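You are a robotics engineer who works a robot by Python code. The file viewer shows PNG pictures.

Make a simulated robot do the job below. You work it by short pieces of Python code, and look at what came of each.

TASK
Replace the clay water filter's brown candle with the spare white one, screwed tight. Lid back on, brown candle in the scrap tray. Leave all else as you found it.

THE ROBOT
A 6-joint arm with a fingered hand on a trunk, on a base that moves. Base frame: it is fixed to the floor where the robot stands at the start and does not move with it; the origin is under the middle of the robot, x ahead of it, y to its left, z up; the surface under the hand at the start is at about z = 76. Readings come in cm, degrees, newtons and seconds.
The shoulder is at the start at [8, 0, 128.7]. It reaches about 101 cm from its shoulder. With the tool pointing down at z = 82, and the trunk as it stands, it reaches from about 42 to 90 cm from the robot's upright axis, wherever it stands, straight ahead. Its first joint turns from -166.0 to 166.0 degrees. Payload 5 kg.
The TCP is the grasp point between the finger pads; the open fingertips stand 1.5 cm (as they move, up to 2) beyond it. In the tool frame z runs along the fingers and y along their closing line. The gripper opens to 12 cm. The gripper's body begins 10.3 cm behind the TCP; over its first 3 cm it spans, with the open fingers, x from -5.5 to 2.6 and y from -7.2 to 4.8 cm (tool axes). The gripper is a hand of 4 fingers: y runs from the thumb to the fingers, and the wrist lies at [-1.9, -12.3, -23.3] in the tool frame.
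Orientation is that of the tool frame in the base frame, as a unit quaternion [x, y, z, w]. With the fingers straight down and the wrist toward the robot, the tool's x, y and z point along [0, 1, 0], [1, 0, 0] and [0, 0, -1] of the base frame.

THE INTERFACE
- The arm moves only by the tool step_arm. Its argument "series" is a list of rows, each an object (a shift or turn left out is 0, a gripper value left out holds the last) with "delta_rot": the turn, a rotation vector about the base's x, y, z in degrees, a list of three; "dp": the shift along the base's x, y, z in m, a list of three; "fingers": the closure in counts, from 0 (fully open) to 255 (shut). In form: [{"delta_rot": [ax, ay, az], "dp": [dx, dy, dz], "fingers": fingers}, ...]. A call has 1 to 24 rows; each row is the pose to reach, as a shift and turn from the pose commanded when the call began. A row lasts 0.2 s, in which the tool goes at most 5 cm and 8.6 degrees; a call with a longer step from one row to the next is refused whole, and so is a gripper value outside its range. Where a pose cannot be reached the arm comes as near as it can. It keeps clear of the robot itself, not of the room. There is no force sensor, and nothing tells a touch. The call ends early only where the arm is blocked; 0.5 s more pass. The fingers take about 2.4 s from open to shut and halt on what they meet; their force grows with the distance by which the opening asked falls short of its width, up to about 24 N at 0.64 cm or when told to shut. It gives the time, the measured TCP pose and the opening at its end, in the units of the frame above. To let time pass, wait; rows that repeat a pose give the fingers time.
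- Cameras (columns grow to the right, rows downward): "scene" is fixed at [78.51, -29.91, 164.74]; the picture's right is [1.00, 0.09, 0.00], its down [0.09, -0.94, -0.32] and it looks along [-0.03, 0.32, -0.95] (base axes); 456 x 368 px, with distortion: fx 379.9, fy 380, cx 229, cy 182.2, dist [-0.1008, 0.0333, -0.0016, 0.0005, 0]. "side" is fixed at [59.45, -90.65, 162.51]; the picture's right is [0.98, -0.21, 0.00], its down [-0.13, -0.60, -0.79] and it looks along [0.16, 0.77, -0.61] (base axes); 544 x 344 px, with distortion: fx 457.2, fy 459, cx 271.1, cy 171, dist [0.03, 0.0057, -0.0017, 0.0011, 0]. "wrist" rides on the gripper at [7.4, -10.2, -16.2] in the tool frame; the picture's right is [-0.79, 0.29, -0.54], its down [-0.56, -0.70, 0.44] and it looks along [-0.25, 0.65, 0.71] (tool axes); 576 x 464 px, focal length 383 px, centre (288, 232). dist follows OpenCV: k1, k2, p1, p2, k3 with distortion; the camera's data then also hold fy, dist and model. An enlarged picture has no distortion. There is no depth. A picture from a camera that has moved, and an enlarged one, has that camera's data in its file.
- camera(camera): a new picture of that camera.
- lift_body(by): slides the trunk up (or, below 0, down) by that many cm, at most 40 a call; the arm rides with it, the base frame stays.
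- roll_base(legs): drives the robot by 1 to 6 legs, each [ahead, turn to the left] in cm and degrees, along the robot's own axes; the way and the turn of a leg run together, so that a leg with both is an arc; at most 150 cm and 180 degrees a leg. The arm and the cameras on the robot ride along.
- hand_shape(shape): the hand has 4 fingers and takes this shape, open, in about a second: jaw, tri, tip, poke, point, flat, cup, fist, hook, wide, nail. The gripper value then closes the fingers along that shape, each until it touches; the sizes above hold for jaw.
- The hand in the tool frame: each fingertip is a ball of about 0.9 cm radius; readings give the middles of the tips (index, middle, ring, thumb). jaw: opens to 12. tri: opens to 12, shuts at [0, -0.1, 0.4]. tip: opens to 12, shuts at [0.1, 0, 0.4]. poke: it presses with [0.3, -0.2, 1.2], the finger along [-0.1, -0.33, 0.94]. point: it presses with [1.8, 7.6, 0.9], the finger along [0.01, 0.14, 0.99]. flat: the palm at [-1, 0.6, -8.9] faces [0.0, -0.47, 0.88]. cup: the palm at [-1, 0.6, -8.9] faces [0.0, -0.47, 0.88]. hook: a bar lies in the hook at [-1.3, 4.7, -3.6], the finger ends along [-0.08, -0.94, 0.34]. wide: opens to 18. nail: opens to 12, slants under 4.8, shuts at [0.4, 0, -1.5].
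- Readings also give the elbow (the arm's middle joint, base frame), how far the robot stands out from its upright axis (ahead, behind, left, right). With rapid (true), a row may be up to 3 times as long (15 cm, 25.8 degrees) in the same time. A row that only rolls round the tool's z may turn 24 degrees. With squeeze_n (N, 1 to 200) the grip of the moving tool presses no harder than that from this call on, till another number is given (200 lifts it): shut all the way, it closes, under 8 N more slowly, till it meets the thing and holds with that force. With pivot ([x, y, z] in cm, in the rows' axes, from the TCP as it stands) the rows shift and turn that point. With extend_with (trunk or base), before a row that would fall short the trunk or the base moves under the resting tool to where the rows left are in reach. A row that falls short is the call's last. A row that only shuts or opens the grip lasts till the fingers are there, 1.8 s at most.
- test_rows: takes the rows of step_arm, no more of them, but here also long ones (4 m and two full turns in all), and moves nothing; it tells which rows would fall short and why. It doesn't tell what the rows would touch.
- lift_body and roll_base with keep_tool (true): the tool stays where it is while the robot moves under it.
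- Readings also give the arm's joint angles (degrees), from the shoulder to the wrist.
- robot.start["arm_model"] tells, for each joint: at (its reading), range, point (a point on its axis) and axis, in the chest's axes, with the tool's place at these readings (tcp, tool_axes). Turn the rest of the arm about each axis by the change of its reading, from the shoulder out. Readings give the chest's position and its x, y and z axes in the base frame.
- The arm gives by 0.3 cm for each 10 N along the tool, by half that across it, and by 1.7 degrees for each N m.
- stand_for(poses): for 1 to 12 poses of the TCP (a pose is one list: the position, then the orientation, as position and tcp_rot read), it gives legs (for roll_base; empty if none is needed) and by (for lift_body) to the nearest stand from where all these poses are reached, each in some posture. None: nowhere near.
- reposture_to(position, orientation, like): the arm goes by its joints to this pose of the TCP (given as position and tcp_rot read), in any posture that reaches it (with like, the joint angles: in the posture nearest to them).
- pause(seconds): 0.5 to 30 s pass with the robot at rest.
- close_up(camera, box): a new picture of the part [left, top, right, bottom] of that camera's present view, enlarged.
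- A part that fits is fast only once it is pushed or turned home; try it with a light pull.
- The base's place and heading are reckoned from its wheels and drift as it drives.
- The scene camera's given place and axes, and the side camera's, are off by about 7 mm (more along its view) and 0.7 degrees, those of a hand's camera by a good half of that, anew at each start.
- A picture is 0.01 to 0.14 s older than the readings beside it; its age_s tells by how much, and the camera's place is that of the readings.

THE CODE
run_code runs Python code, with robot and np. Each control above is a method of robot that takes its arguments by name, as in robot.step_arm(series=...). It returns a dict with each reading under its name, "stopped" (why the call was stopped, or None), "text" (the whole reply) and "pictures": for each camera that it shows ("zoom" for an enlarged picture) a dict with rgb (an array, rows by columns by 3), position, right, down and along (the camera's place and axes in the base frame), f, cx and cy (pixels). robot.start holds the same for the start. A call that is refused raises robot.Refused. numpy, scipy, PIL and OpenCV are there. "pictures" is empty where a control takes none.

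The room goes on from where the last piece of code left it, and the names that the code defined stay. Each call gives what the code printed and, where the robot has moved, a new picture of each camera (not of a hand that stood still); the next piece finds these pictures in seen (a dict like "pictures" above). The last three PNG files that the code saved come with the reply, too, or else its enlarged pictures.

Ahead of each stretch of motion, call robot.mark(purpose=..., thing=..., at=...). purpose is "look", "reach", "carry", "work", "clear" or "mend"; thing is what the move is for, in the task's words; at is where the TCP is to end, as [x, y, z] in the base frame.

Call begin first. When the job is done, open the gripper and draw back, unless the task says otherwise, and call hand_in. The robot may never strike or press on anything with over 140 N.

Request:
begin()

```text
The code runs in /workdir/runs/start0.
time_s: 0.0
position: [70.34, 13.0, 107.19]
tcp_rot: [0.707, 0.707, 0.001, -0.001]
finger_gap: 11.96
shape: jaw
fingertips: [[0.77, 6.78, 0.44], [-1.4, 6.98, 0.44], [-3.63, 6.91, -0.02], [0.02, -6.89, 0.16]]
joint angles: [-12.5, 45.0, 0.0, 106.4, -8.3, -114.8, 6.6]
elbow: [38.59, 6.77, 102.69]
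trunk travel left (down, up): [-56.6, 27.4]
robot x, y, heading: [-0.02, 0.03, -0.1]
stands out: [79.5, 29.6, 33.8, 33.8]
chest position: [0.06, 0.15, 128.79]
chest axes: [[1.0, 0.0, -0.0001], [0.0, 1.0, 0.0], [0.0001, 0.0, 1.0]]
at 0 s; pictures: scene, wrist, side
```

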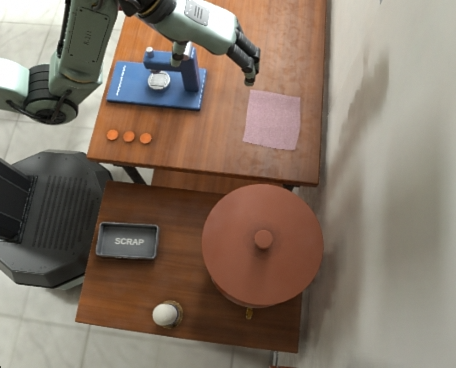

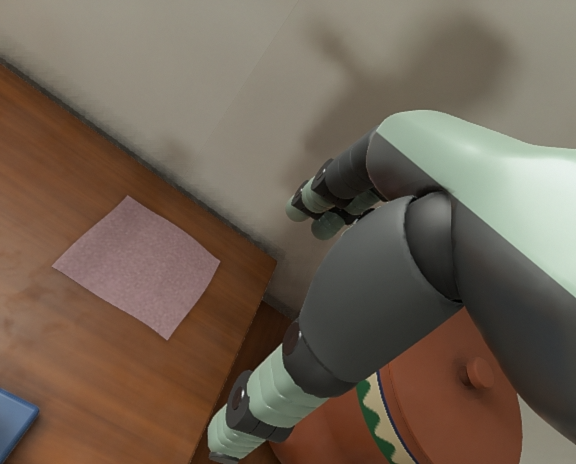

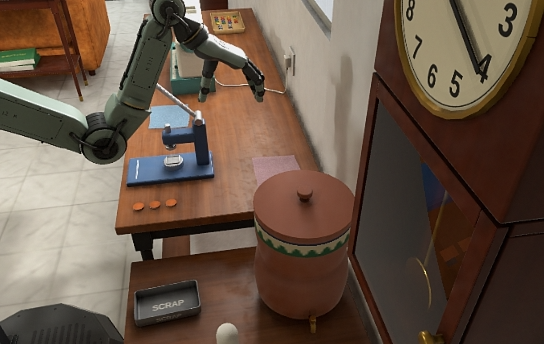

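```python
from PIL import Image
import json
print({k:v for k,v in robot.start.items() if k not in('pictures','text')})
for c,p in robot.start['pictures'].items():
    print(c,{k:v for k,v in p.items() if k!='rgb'})
r=robot.close_up(camera='scene',box=[60,160,340,368])
r2=robot.close_up(camera='side',box=[110,150,380,344])
r3=robot.close_up(camera='scene',box=[130,280,210,345])
print({k:v for k,v in r['pictures']['zoom'].items() if k!='rgb'})
print(r['pictures']['zoom']['rgb'].shape)
```

```text
{'stopped': None, 'time_s': 0.0, 'position': [70.34, 13.0, 107.19], 'tcp_rot': [0.707, 0.707, 0.001, -0.001], 'finger_gap': 11.96, 'shape': 'jaw', 'fingertips': [[0.77, 6.78, 0.44], [-1.4, 6.98, 0.44], [-3.63, 6.91, -0.02], [0.02, -6.89, 0.16]], 'joint angles': [-12.5, 45.0, 0.0, 106.4, -8.3, -114.8, 6.6], 'elbow': [38.59, 6.77, 102.69], 'trunk travel left (down, up)': [-56.6, 27.4], 'robot x, y, heading': [-0.02, 0.03, -0.1], 'stands out': [79.5, 29.6, 33.8, 33.8], 'chest position': [0.06, 0.15, 128.79], 'chest axes': [[1.0, 0.0, -0.0001], [0.0, 1.0, 0.0], [0.0001, 0.0, 1.0]], 'arm_model': {'at': [-12.53, 44.96, 0.0, 106.43, -8.26, -114.82, 6.57], 'range': [[-164.0, 164.0], [-66.0, 124.0], [0.0, 0.0], [2.0, 147.0], [-164.0, 164.0], [-115.0, 115.0], [-172.0, 172.0]], 'point': [[7.99, -0.01, 10.51], [7.99, -0.01, 0.01], [16.41, 1.87, -8.63], [38.75, 6.83, -26.06], [47.15, 8.7, -18.37], [57.95, 11.1, 1.93], [62.16, 11.1, -3.66]], 'axis': [[0.0001, 0.0, -1.0], [0.217, -0.9762, 0.0], [0.0, 0.0, 0.0], [0.217, -0.9762, 0.0], [0.4674, 0.1039, 0.8779], [0.0916, -0.9934, 0.0688], [0.6019, 0.0002, -0.7985]], 'slides': [False, False, False, False, False, False, False], 'tcp': [70.24, 13.05, -21.37], 'tool_axes': [[-0.0002, 1.0, 0.0001], [1.0, 0.0002, 0.0001], [0.0001, 0.0001, -1.0]]}}
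scene {'position': array([ 78.51, -29.91, 164.74]), 'right': array([0.9958, 0.0916, 0.    ]), 'down': array([ 0.0867, -0.9423, -0.3233]), 'along': array([-0.0296,  0.322 , -0.9463]), 'f': 379.9, 'cx': 229.0, 'cy': 182.2, 'fy': 380.0, 'dist': array([-0.1008,  0.0333, -0.0016,  0.0005,  0.    ]), 'model': 'radial', 'age_s': 0.134}
wrist {'position': array([ 60.26,  20.3 , 123.62]), 'right': array([ 0.2886, -0.7888,  0.5427]), 'down': array([-0.6998, -0.5606, -0.4427]), 'along': array([ 0.6535, -0.2521, -0.7138]), 'f': 383.0, 'cx': 288.0, 'cy': 232.0, 'age_s': 0.117}
side {'position': array([ 59.45, -90.65, 162.51]), 'right': array([ 0.9781, -0.2081,  0.    ]), 'down': array([-0.1272, -0.5978, -0.7915]), 'along': array([ 0.1647,  0.7741, -0.6112]), 'f': 457.2, 'cx': 271.1, 'cy': 171.0, 'fy': 459.0, 'dist': array([ 0.03  ,  0.0057, -0.0017,  0.0011,  0.    ]), 'model': 'radial', 'age_s': 0.108}
{'position': array([ 78.51, -29.91, 164.74]), 'right': array([0.9958, 0.0916, 0.    ]), 'down': array([ 0.0867, -0.9423, -0.3233]), 'along': array([-0.0296,  0.322 , -0.9463]), 'f': 594.8, 'cx': 276.4, 'cy': 62.4, 'age_s': 0.134}
(373, 456, 3)
at 0 s; pictures: 002_zoom.png, 003_zoom.png, 004_zoom.png
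```

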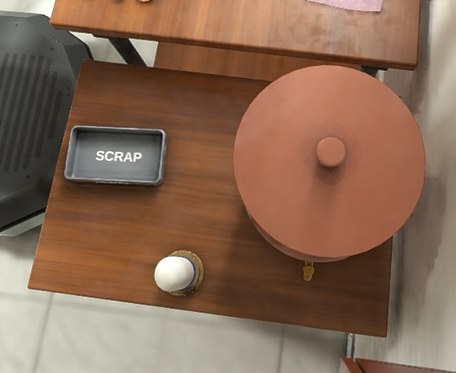

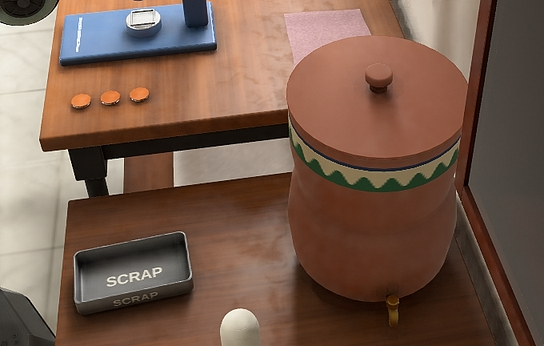

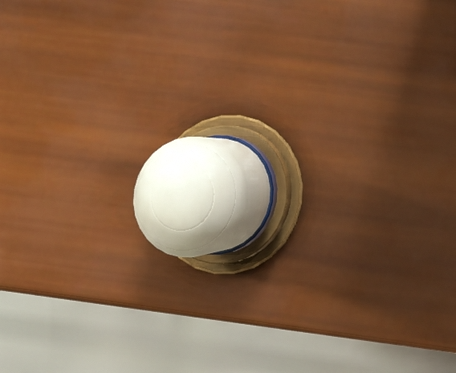

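```python
import cv2
from scipy.spatial.transform import Rotation as Rot
def ray(p,u,v):
    fy=p.get('fy',p['f'])
    if 'dist' in p and p['dist'] is not None:
        K=np.array([[p['f'],0,p['cx']],[0,fy,p['cy']],[0,0,1.]])
        x,y=cv2.undistortPoints(np.array([[[u,v]]],float),K,np.array(p['dist'],float))[0,0]
    else:
        x,y=(u-p['cx'])/p['f'],(v-p['cy'])/fy
    d=np.array(p['right'])*x+np.array(p['down'])*y+np.array(p['along'])
    return np.array(p['position'],float),d/np.linalg.norm(d)
def proj(p,P):
    P=np.atleast_2d(np.array(P,float))-np.array(p['position'])
    X=P@np.array(p['right']);Y=P@np.array(p['down']);Z=P@np.array(p['along'])
    x,y=X/Z,Y/Z
    if 'dist' in p and p['dist'] is not None:
        k1,k2,p1,p2,k3=p['dist'];r2=x*x+y*y
        s=1+k1*r2+k2*r2*r2+k3*r2**3
        x,y=x*s+2*p1*x*y+p2*(r2+2*x*x),y*s+p1*(r2+2*y*y)+2*p2*x*y
    return np.stack([p['cx']+p['f']*x,p['cy']+p.get('fy',p['f'])*y],1)
def tri(*obs):
    A=np.zeros((3,3));b=np.zeros(3);rs=[]
    for p,u,v in obs:
        o,d=ray(p,u,v);M=np.eye(3)-np.outer(d,d);A+=M;b+=M@o;rs.append((o,d))
    X=np.linalg.solve(A,b)
    return X.round(2),[round(float(np.linalg.norm(np.cross(X-o,d))),2) for o,d in rs]
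def onz(p,u,v,z):
    o,d=ray(p,u,v);return (o+d*(z-o[2])/d[2]).round(2)
def zoom(cam,box):
    return robot.close_up(camera=cam,box=box)['pictures']['zoom']
def save(p,name,s=2):
    im=p['rgb'] if isinstance(p,dict) else p
    Image.fromarray(im).resize((im.shape[1]*s,im.shape[0]*s),Image.BICUBIC).save(name)
S0=robot.start['pictures']
zs1=zoom('scene',[190,175,340,325]); zd1=zoom('side',[235,160,375,340]); zd2=zoom('side',[120,250,270,344])
save(zs1,'a.png');save(zd1,'b.png');save(zd2,'c.png')
```

```text
at 0 s; pictures: a.png, b.png, c.png
```

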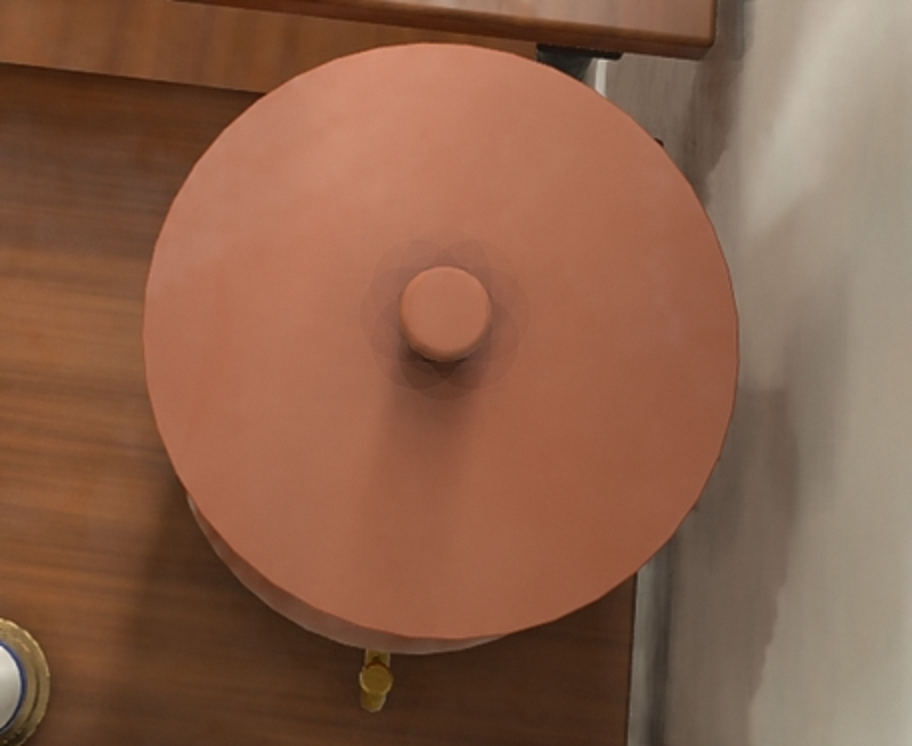

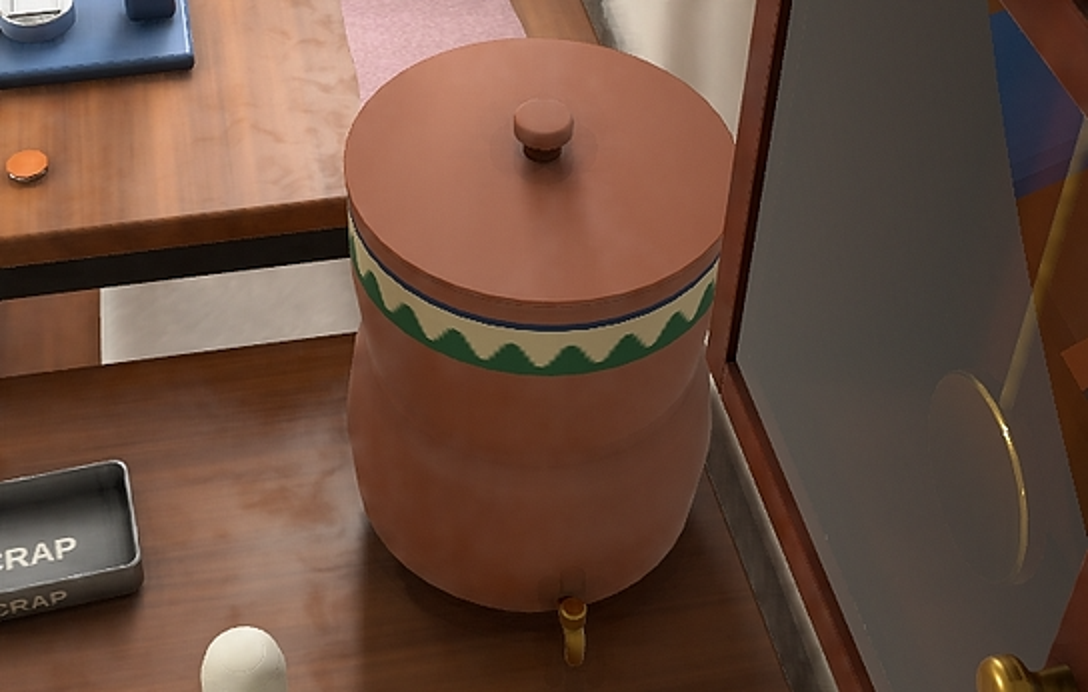

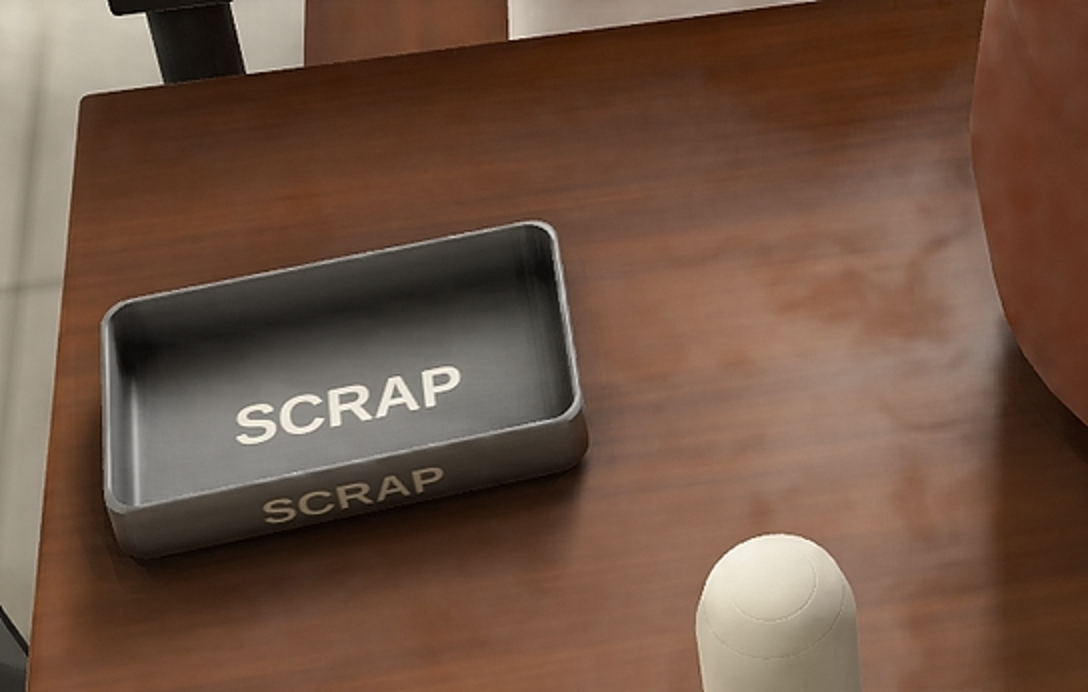

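```python
sc,sd,wr=S0['scene'],S0['side'],S0['wrist']
print('knob top',tri((zs1,446/2,311/2),(zd1,543/2,117/2)), tri((zs1,446/2,311/2),(zd1,543/2,117/2),(wr,482,373)))
print('tap top',tri((zs1,376/2,680/2),(zd1,573/2,606/2)))
zs2=zoom('scene',[70,170,200,345]); zs3=zoom('scene',[130,280,210,345]); zd3=zoom('side',[195,305,260,344])
save(zs2,'a.png');save(zd3,'b.png')
zs4=zoom('scene',[80,80,335,200]);save(zs4,'c.png')
```

```text
knob top (array([ 83.12, -17.03,  97.69]), [0.46, 0.46]) (array([ 83.32, -16.85,  97.58]), [0.38, 0.6, 0.36])
tap top (array([ 82.87, -30.01,  69.49]), [0.56, 0.56])
at 0 s; pictures: a.png, b.png, c.png
```

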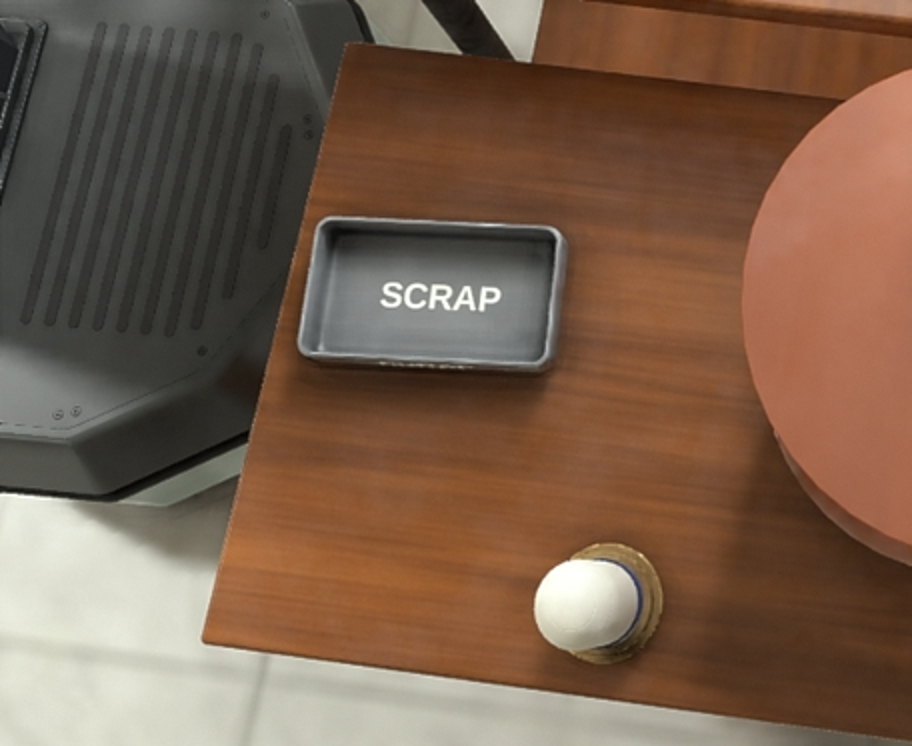

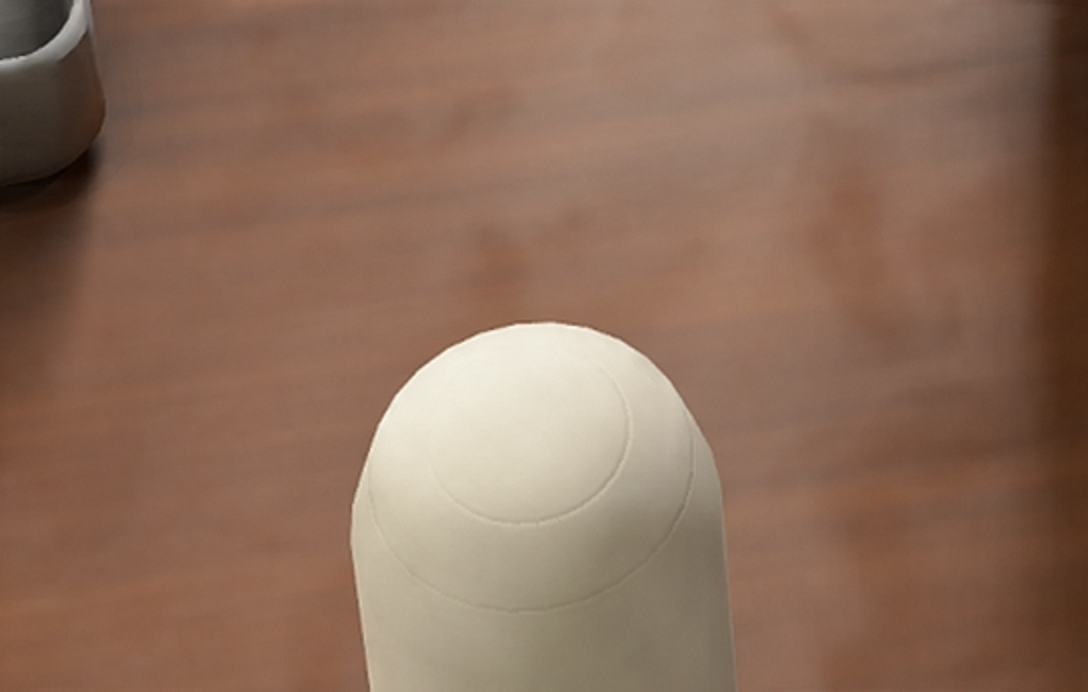

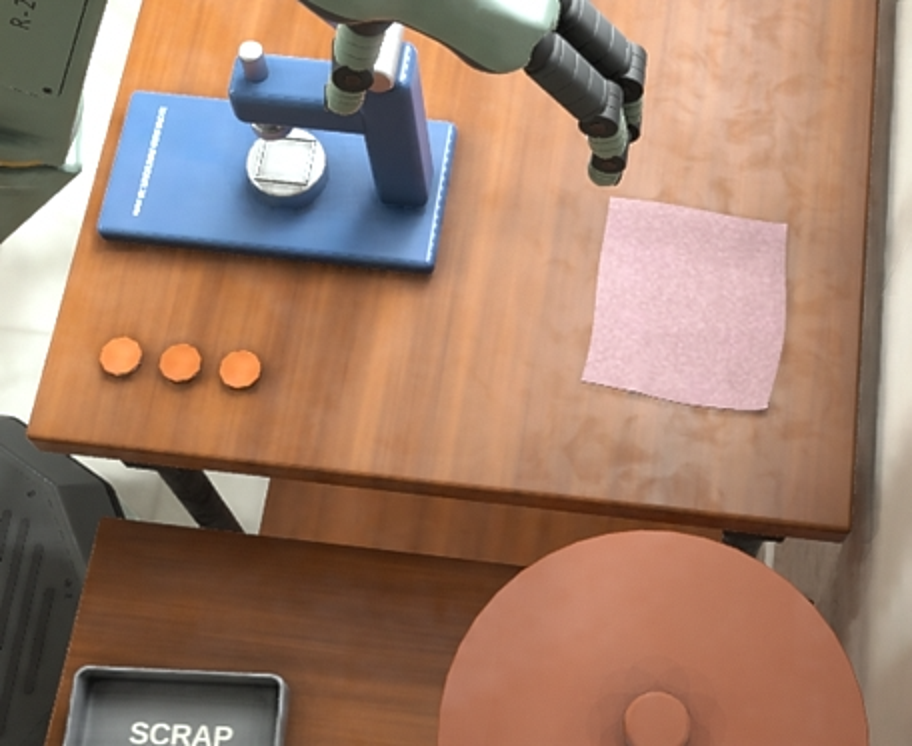

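```python
print('low table corner',tri((zs2,346/2,44/2),(zd2,81/2,97/2)))
print('tray rim', tri((zs2,320/2,222/2),(zd2,110/2,308/2)),tri((zs2,560/2,232/2),(zd2,548/2,224/2)),tri((zs2,548/2,366/2),(zd2,577/2,413/2)),tri((zs2,302/2,354/2),(zd2,113/2,508/2)))
print('tray S',tri((zs2,381/2,305/2),(zd2,238/2,443/2)))
print('candle ring',tri((zs3,178,194),(zd3,531/2,437/2)))
zd4=zoom('side',[100,130,330,270]);save(zd4,'a.png')
zs3b=zoom('scene',[145,292,190,337]);save(zs3b,'b.png')
for z in (92,93,94):
    pts=[onz(zs1,u/2,v/2,z) for u,v in [(144,340),(440,43),(739,330),(440,638),(230,127),(660,146),(636,573),(205,517)]]
    pts=np.array(pts)[:,:2]
    A=np.c_[2*pts,np.ones(len(pts))];s=np.linalg.lstsq(A,(pts**2).sum(1),rcond=None)[0]
    print(z,s[:2],np.sqrt(s[2]+s[0]**2+s[1]**2))
    pts=[onz(zd1,u/2,v/2,z) for u,v in [(345,165),(540,39),(548,302),(400,255),(700,255),(420,66),(680,77)]]
    pts=np.array(pts)[:,:2]
    A=np.c_[2*pts,np.ones(len(pts))];s=np.linalg.lstsq(A,(pts**2).sum(1),rcond=None)[0]
    print(z,'side',s[:2],np.sqrt(s[2]+s[0]**2+s[1]**2))
```

```text
low table corner (array([39.44,  2.36, 62.52]), [0.71, 0.71])
tray rim (array([ 41.38, -10.85,  65.74]), [0.7, 0.7]) (array([ 56.88, -10.02,  65.43]), [0.71, 0.71]) (array([ 57.33, -18.56,  65.56]), [0.84, 0.84]) (array([ 41.78, -19.25,  65.65]), [0.85, 0.85])
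tray S (array([ 45.4 , -15.39,  62.93]), [0.74, 0.74])
candle ring (array([ 62.52, -32.17,  74.21]), [0.5, 0.5])
92 [ 83.84188455 -16.68303456] 11.766429278175117
92 side [ 83.74769822 -14.19955246] 11.843679600291642
93 [ 83.76987585 -16.86572503] 11.603399051644791
93 side [ 83.405758   -15.28104532] 11.676655199644864
94 [ 83.69284093 -17.0485107 ] 11.444546666158114
94 side [ 83.05563634 -16.36741565] 11.509096881170205
at 0 s; pictures: a.png, b.png
```

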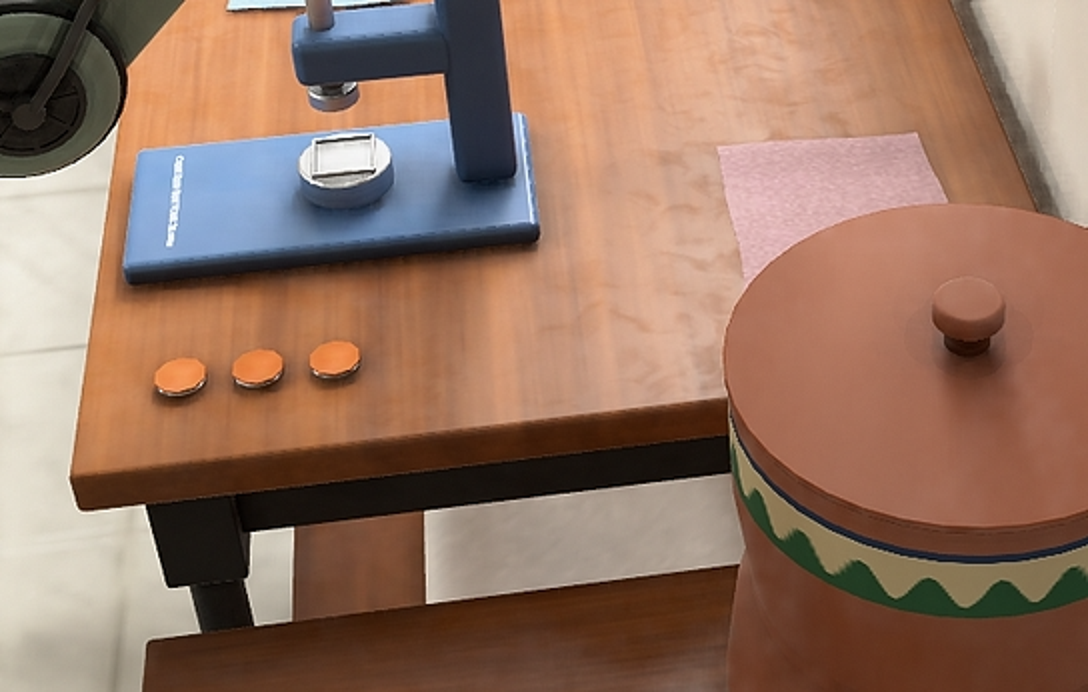

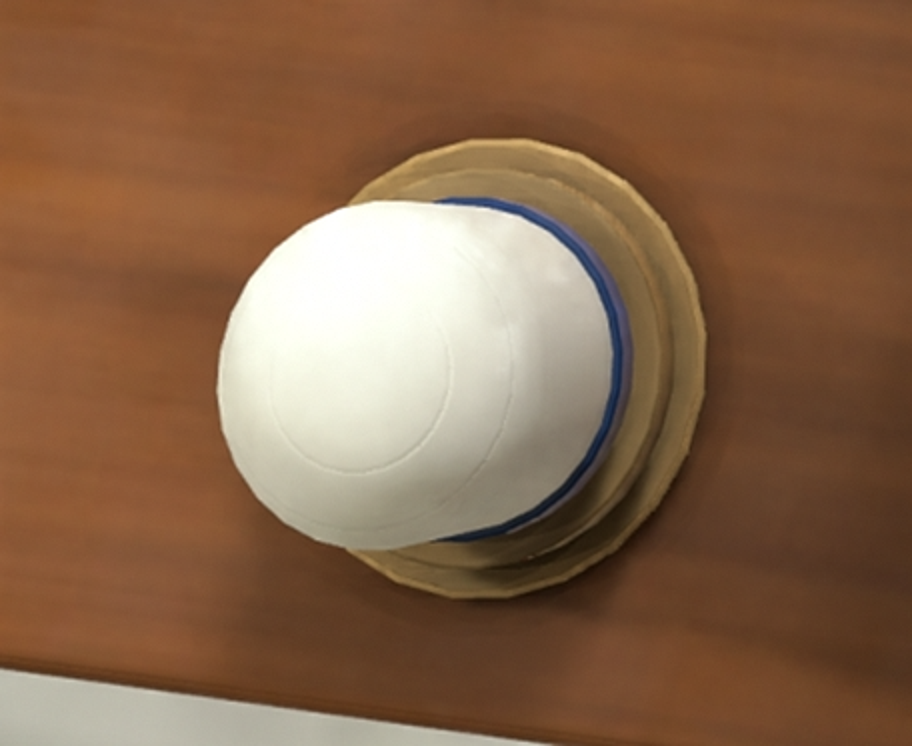

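```python
from scipy.optimize import least_squares
AM=robot.start['arm_model']
at=np.array(AM['at']);rng=np.array(AM['range']);PT=np.array(AM['point']);AX=np.array(AM['axis'])
T0=np.array(AM['tcp']);R0=np.array(AM['tool_axes']).T
J=[0,1,3,4,5,6]
def fk(q,chest=(0,0,128.7),hd=0,pts=False):
    R=np.eye(3);t=np.zeros(3);out={}
    for j in J:
        out[j]=R@PT[j]+t
        Rj=Rot.from_rotvec(AX[j]/np.linalg.norm(AX[j])*np.radians(q[j]-at[j])).as_matrix()
        t=t+R@(PT[j]-Rj@PT[j]);R=R@Rj
    H=Rot.from_euler('z',hd,degrees=True).as_matrix()
    if pts: return {j:H@v+chest for j,v in out.items()}
    return H@(R@T0+t)+chest,H@R@R0
Rdown=np.array([[0,1,0],[1,0,0],[0,0,-1.]])
def Ry(yaw): return Rot.from_euler('z',yaw,degrees=True).as_matrix()@Rdown
def ik(P,R,q0,chest=(0,0,128.7),hd=0):
    def f(x):
        q=np.zeros(7);q[J]=x;p,r=fk(q,chest,hd)
        return np.r_[p-P,20*Rot.from_matrix(r@R.T).as_rotvec()]
    x0=np.clip(np.array(q0,float)[J],rng[J,0]+.01,rng[J,1]-.01)
    s=least_squares(f,x0,bounds=(rng[J,0],rng[J,1]),xtol=1e-5,ftol=1e-6,max_nfev=60)
    q=np.zeros(7);q[J]=s.x
    return q,np.linalg.norm(s.fun)
def yawrange(P,chest,hd=0,verbose=False):
    q0,e=ik(P,Ry(0),at,chest,hd)
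    if e>0.05: return None
    res=[]
    for sg in(-1,1):
        q=q0;y=0
        while abs(y)<180:
            q1,e=ik(P,Ry(y+sg*5),q,chest,hd)
            if e>0.05: break
            q=q1;y+=sg*5
        res.append((y,q.round(0).tolist()))
    return res
for bx in (0,5,10):
  for cz in (120,128.7,135,142,150):
    print(bx,cz,yawrange(np.array([83.3,-17,87]),np.array([bx,0,cz])))
za=zoom('side',[120,40,330,190]);save(za,'a.png')
zb=zoom('scene',[90,0,340,160]);save(zb,'b.png')
zc=zoom('scene',[0,130,150,320]);save(zc,'c.png')
```

```text
0 120 [(-90, [4.0, 69.0, 0.0, 30.0, -37.0, -95.0, 82.0]), (50, [22.0, 73.0, 0.0, 21.0, 35.0, -82.0, -73.0])]
0 128.7 [(-85, [4.0, 65.0, 0.0, 23.0, -37.0, -83.0, 84.0]), (40, [21.0, 63.0, 0.0, 27.0, 33.0, -74.0, -66.0])]
0 135 [(-75, [5.0, 60.0, 0.0, 24.0, -36.0, -73.0, 78.0]), (30, [21.0, 58.0, 0.0, 28.0, 31.0, -64.0, -59.0])]
0 142 [(-60, [6.0, 56.0, 0.0, 20.0, -35.0, -57.0, 68.0]), (15, [19.0, 54.0, 0.0, 24.0, 26.0, -49.0, -46.0])]
0 150 None
5 120 [(-115, [4.0, 71.0, 0.0, 26.0, -36.0, -108.0, 103.0]), (70, [23.0, 71.0, 0.0, 26.0, 37.0, -97.0, -89.0])]
5 128.7 [(-110, [4.0, 70.0, 0.0, 12.0, -35.0, -93.0, 108.0]), (65, [23.0, 70.0, 0.0, 12.0, 37.0, -83.0, -93.0])]
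5 135 [(-100, [4.0, 61.0, 0.0, 21.0, -37.0, -88.0, 100.0]), (55, [23.0, 61.0, 0.0, 20.0, 37.0, -77.0, -86.0])]
5 142 [(-85, [4.0, 53.0, 0.0, 26.0, -38.0, -76.0, 89.0]), (40, [23.0, 53.0, 0.0, 25.0, 36.0, -65.0, -75.0])]
5 150 [(-65, [6.0, 51.0, 0.0, 16.0, -40.0, -53.0, 80.0]), (20, [21.0, 52.0, 0.0, 14.0, 36.0, -42.0, -63.0])]
10 120 [(-95, [4.0, 49.0, 0.0, 71.0, -41.0, -114.0, 71.0]), (95, [23.0, 73.0, 0.0, 21.0, 34.0, -110.0, -111.0])]
10 128.7 [(-130, [5.0, 63.0, 0.0, 29.0, -32.0, -111.0, 118.0]), (85, [24.0, 65.0, 0.0, 24.0, 35.0, -100.0, -106.0])]
10 135 [(-125, [5.0, 65.0, 0.0, 12.0, -32.0, -97.0, 122.0]), (75, [25.0, 59.0, 0.0, 25.0, 36.0, -91.0, -101.0])]
10 142 [(-110, [4.0, 56.0, 0.0, 20.0, -35.0, -88.0, 111.0]), (60, [25.0, 52.0, 0.0, 28.0, 38.0, -79.0, -92.0])]
10 150 [(-90, [4.0, 49.0, 0.0, 20.0, -39.0, -71.0, 100.0]), (40, [25.0, 45.0, 0.0, 27.0, 38.0, -61.0, -80.0])]
at 0 s; pictures: a.png, b.png, c.png
```

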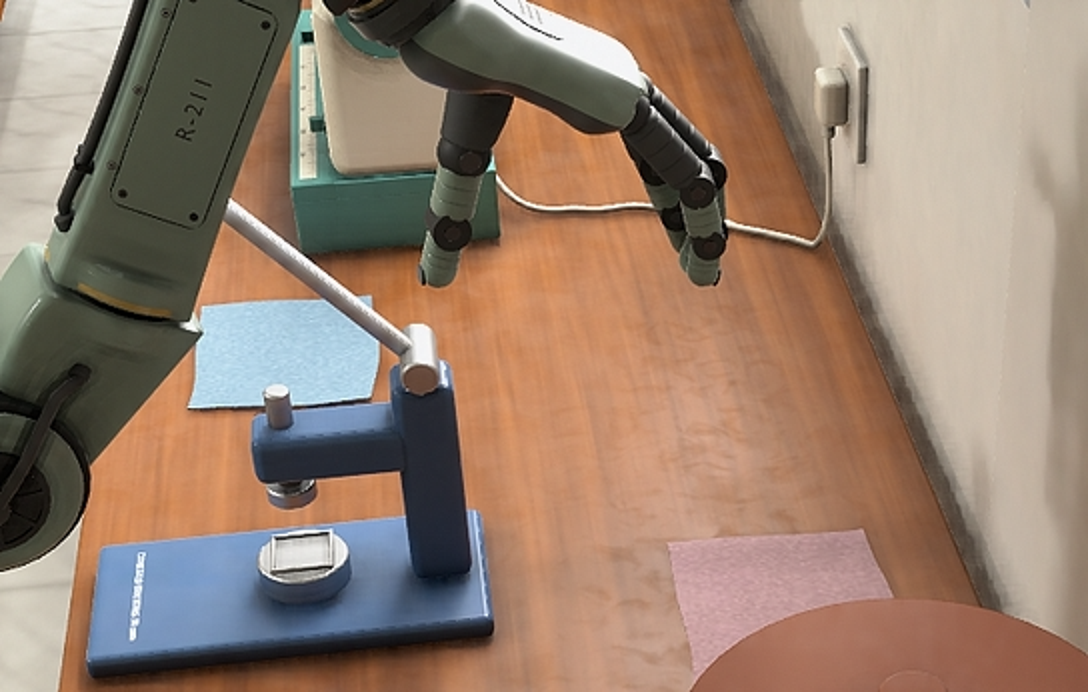

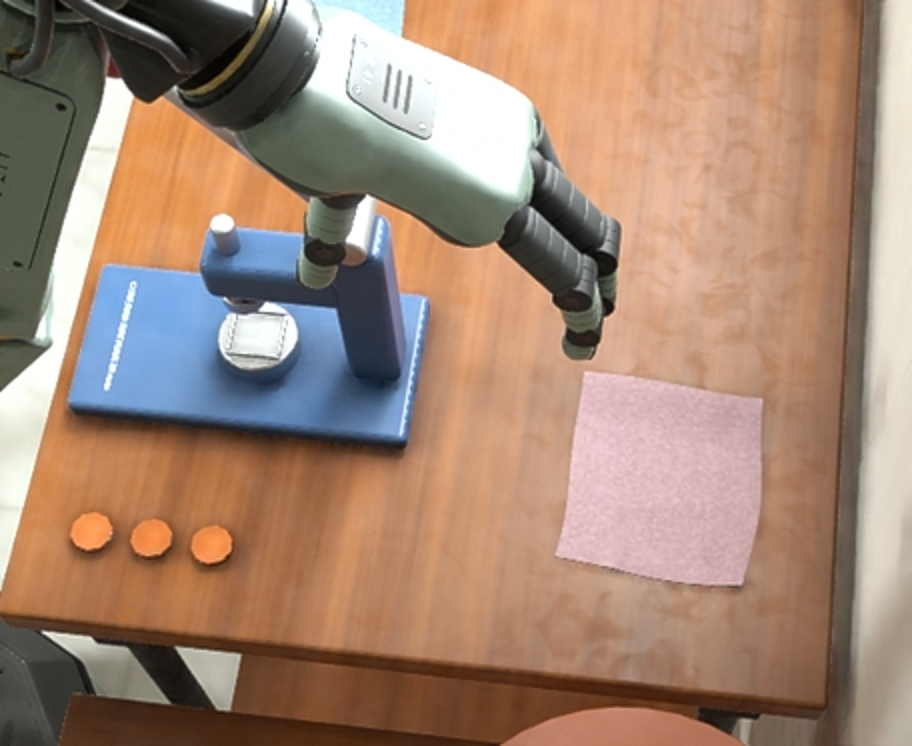

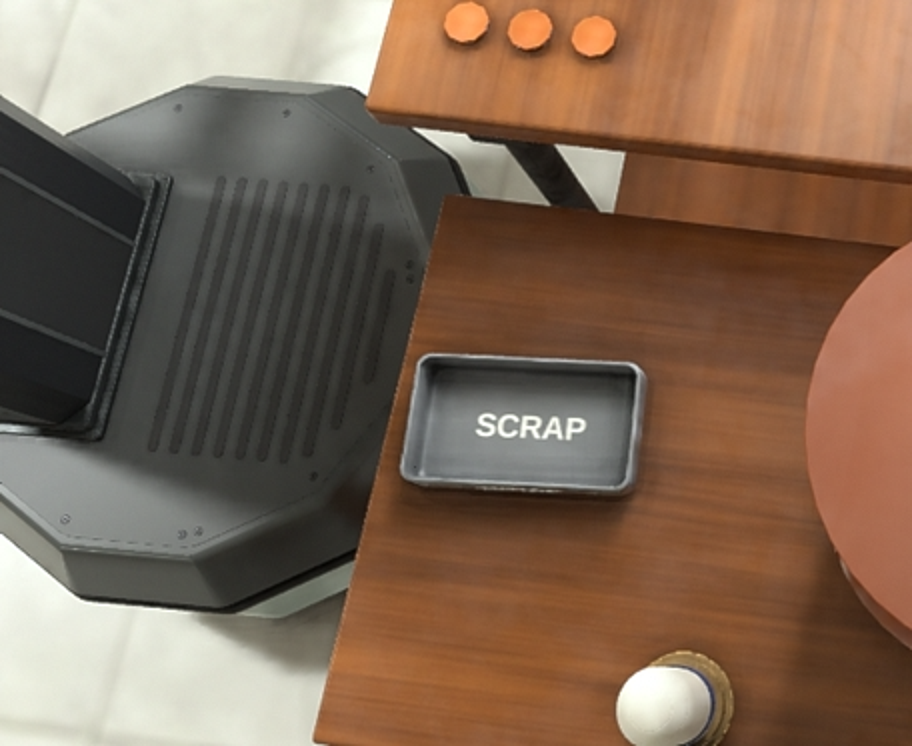

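```python
print('tall corner',tri((zs4,28/2,436/2),(zd4,71/2,478/2)))
print('press base',tri((zs4,433/2,264/2),(zd4,539/2,227/2)),tri((zs4,456/2,122/2),(zd4,524/2,114/2)),tri((zs4,99/2,230/2),(zd4,124/2,268/2)))
print('cloth',tri((zs4,611/2,198/2),(zd4,718/2,147/2)),tri((zs4,787/2,224/2),(zd4,917/2,133/2)),onz(zs4,583/2,380/2,76),onz(zs4,767/2,409/2,76))
print('table far corner',onz(zs4,850/2,530/2,76),onz(zb,862/2,10/2,76))
print('plunger',tri((zs4,250/2,51/2),(za,276/2,391/2)))
print('pivot end',tri((zs4,381/2,80/2),(za,422/2,377/2)))
for (u,v) in [(410,348),(230,208)]:
    o,d=ray(za,u/2,v/2);print('lever',(o+d*(21-o[1])/d[1]).round(1))
print('green box',onz(za,499/2,238/2,76),'cord',onz(za,540/2,208/2,76),onz(za,810/2,243/2,76),'blue cloth',onz(za,373/2,398/2,76))
print('low table',onz(zs2,202/2,642/2,62.5),onz(sc,298,352,62.5))
# fingertips for calibration
def tips(r):
    R=Rot.from_quat(r['tcp_rot']).as_matrix();return np.array(r['position'])+np.array(r['fingertips'])@R.T
print(tips(robot.start))
for p,n in((zb,'zb'),(za,'za')): print(n,proj(p,tips(robot.start))*2)
print(proj(wr,tips(robot.start)))
for P in ([80,15,79],[80,37,79],[79,38,100]):
  for cz in (128.7,135,142):
    for yaw in (0,-30,25):
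        q,e=ik(np.array(P),Ry(yaw),at,np.array([0,0,cz]));pp=fk(q,np.array([0,0,cz]),pts=True)
        print(P,cz,yaw,round(e,2),q.round(0),pp[3].round(0),pp[5].round(0))
```

```text
tall corner (array([37.34,  4.46, 74.43]), [0.75, 0.75])
press base (array([65.75, 20.38, 75.96]), [0.49, 0.49]) (array([66.12, 32.98, 76.11]), [0.47, 0.47]) (array([39.99, 20.91, 76.3 ]), [0.69, 0.69])
cloth (array([78.74, 27.83, 75.12]), [0.44, 0.44]) (array([92.45, 26.75, 75.07]), [0.39, 0.39]) [78.24 11.63 76.  ] [91.7  10.55 76.  ]
table far corner [97.83  1.83 76.  ] [99.89 64.51 76.  ]
plunger (array([53.97, 26.43, 91.48]), [0.5, 0.5])
pivot end (array([63.1 , 23.96, 92.84]), [0.59, 0.59])
lever [62. 21. 97.]
lever [ 52.9  21.  107.2]
green box [71.75 73.63 76.  ] cord [75.9  78.42 76.  ] [97.65 67.2  76.  ] blue cloth [59.43 50.   76.  ]
low table [ 39.   -36.96  62.5 ] [ 96.75 -38.57  62.5 ]
[[ 77.12        13.77124161 106.75217997]
 [ 77.32        11.6012503  106.74604137]
 [ 77.25         9.36995795 107.1997312 ]
 [ 63.45        13.02045254 107.03005722]]
zb [[559.3595319  261.21559592]
 [559.88874104 297.32880837]
 [555.28361752 329.46692862]
 [292.64030456 249.51041334]]
za [[677.12299328 232.96967407]
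 [687.80923534 251.05258201]
 [693.94057506 263.12147919]
 [430.85742506 259.65748154]]
[[301.35646007 221.59373346]
 [327.64217065 238.15593827]
 [357.08063221 254.56493963]
 [231.12443907 455.38195752]]
[80, 15, 79] 128.7 0 0.0 [-12.  36.   0.  67.  -8. -67.  13.] [35.  6. 98.] [ 68.  13. 102.]
[80, 15, 79] 128.7 -30 0.0 [-18.  40.   0.  60. -28. -75.  49.] [ 36.   9. 100.] [ 68.  19. 102.]
[80, 15, 79] 128.7 25 0.0 [ -7.  38.   0.  64.  11. -67. -19.] [36.  4. 99.] [ 70.   8. 102.]
[80, 15, 79] 135 0 0.0 [-12.  36.   0.  57.  -9. -57.  15.] [ 34.   6. 104.] [ 68.  13. 102.]
[80, 15, 79] 135 -30 0.0 [-18.  41.   0.  48. -29. -65.  55.] [ 36.   9. 107.] [ 68.  19. 102.]
[80, 15, 79] 135 25 0.0 [ -7.  38.   0.  53.  13. -56. -21.] [ 36.   4. 105.] [ 70.   8. 102.]
[80, 15, 79] 142 0 0.0 [-12.  39.   0.  40. -11. -43.  18.] [ 36.   6. 113.] [ 68.  13. 102.]
[80, 15, 79] 142 -30 0.0 [-18.  48.   0.  21. -36. -49.  67.] [ 39.  10. 118.] [ 68.  19. 102.]
[80, 15, 79] 142 25 0.0 [ -7.  42.   0.  33.  16. -41. -26.] [ 38.   4. 114.] [ 70.   8. 102.]
[80, 37, 79] 128.7 0 0.0 [-30.  55.   0.  31. -22. -55.  38.] [ 39.  18. 109.] [ 68.  35. 102.]
[80, 37, 79] 128.7 -30 1.89 [-34.  64.   0.  12. -37. -59.  78.] [ 40.  21. 114.] [ 66.  39. 102.]
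[80, 37, 79] 128.7 25 0.0 [-26.  53.   0.  36.  -1. -51.   1.] [ 39.  15. 107.] [ 70.  30. 102.]
[80, 37, 79] 135 0 1.15 [-30.  59.   0.  12. -28. -39.  47.] [ 40.  19. 117.] [ 66.  34. 102.]
[80, 37, 79] 135 -30 3.65 [-34.  59.   0.  12. -39. -52.  82.] [ 39.  20. 117.] [ 64.  38. 103.]
[80, 37, 79] 135 25 0.72 [-26.  59.   0.  12.  -1. -32.   2.] [ 41.  16. 117.] [ 69.  30. 102.]
[80, 37, 79] 142 0 3.9 [-30.  53.   0.  12. -33. -30.  53.] [ 38.  17. 121.] [ 64.  32. 103.]
[80, 37, 79] 142 -30 6.16 [-33.  54.   0.  12. -42. -44.  86.] [ 38.  19. 121.] [ 62.  35. 104.]
[80, 37, 79] 142 25 3.52 [-26.  53.   0.  12.  -3. -23.   4.] [ 39.  15. 121.] [ 65.  28. 103.]
[79, 38, 100] 128.7 0 0.0 [-32.  59.   0.  58. -18. -85.  28.] [ 39.  19. 111.] [ 67.  36. 123.]
[79, 38, 100] 128.7 -30 0.0 [-36.  69.   0.  38. -33. -89.  61.] [ 40.  23. 117.] [ 67.  42. 123.]
[79, 38, 100] 128.7 25 0.0 [-27.  58.   0.  61.  -1. -82.   2.] [ 41.  17. 110.] [ 69.  31. 123.]
[79, 38, 100] 135 0 0.0 [-32.  55.   0.  55. -19. -78.  30.] [ 38.  19. 115.] [ 67.  36. 123.]
[79, 38, 100] 135 -30 0.0 [-36.  66.   0.  32. -34. -83.  65.] [ 40.  23. 122.] [ 67.  42. 123.]
[79, 38, 100] 135 25 0.0 [-27.  54.   0.  58.  -1. -75.   2.] [ 39.  16. 114.] [ 69.  31. 123.]
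[79, 38, 100] 142 0 0.0 [-32.  53.   0.  48. -20. -70.  33.] [ 38.  18. 121.] [ 67.  36. 123.]
[79, 38, 100] 142 -30 0.18 [-36.  70.   0.  12. -36. -69.  75.] [ 40.  23. 132.] [ 67.  42. 123.]
[79, 38, 100] 142 25 0.0 [-27.  51.   0.  52.  -1. -66.   2.] [ 38.  16. 120.] [ 69.  31. 123.]
at 0 s; pictures: none, as the robot has not moved
```

```python
from PIL import ImageDraw
def draw(p,name,P=None,s=2,r=None,lines=None,col='red'):
    im=Image.fromarray(p['rgb']).resize((p['rgb'].shape[1]*s,p['rgb'].shape[0]*s),Image.BICUBIC);d=ImageDraw.Draw(im)
    if P is not None:
        for X,(u,v) in zip(np.atleast_2d(P),(proj(p,P)+.5)*s-.5):
            rr=3 if r is None else r*p['f']*s/((X-p['position'])@p['along'])
            d.ellipse([u-rr,v-rr,u+rr,v+rr],outline=col)
    for L in lines or []:
        d.line([tuple(x) for x in (proj(p,L)+.5)*s-.5],fill='cyan')
    im.save(name)
def circ(c,r,n=48):
    a=np.linspace(0,2*np.pi,n+1);return np.c_[c[0]+r*np.cos(a),c[1]+r*np.sin(a),np.full(n+1,c[2])]
zt1=zoom('scene',[160,20,270,100]);zt2=zoom('side',[185,55,280,115]);zt3=zoom('wrist',[190,150,420,464])
draw(zt1,'a.png',tips(robot.start),r=.9);draw(zt2,'b.png',tips(robot.start),r=.9);draw(wr,'c.png',tips(robot.start),r=.9)
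```

```text
at 0 s; pictures: a.png, b.png, c.png
```

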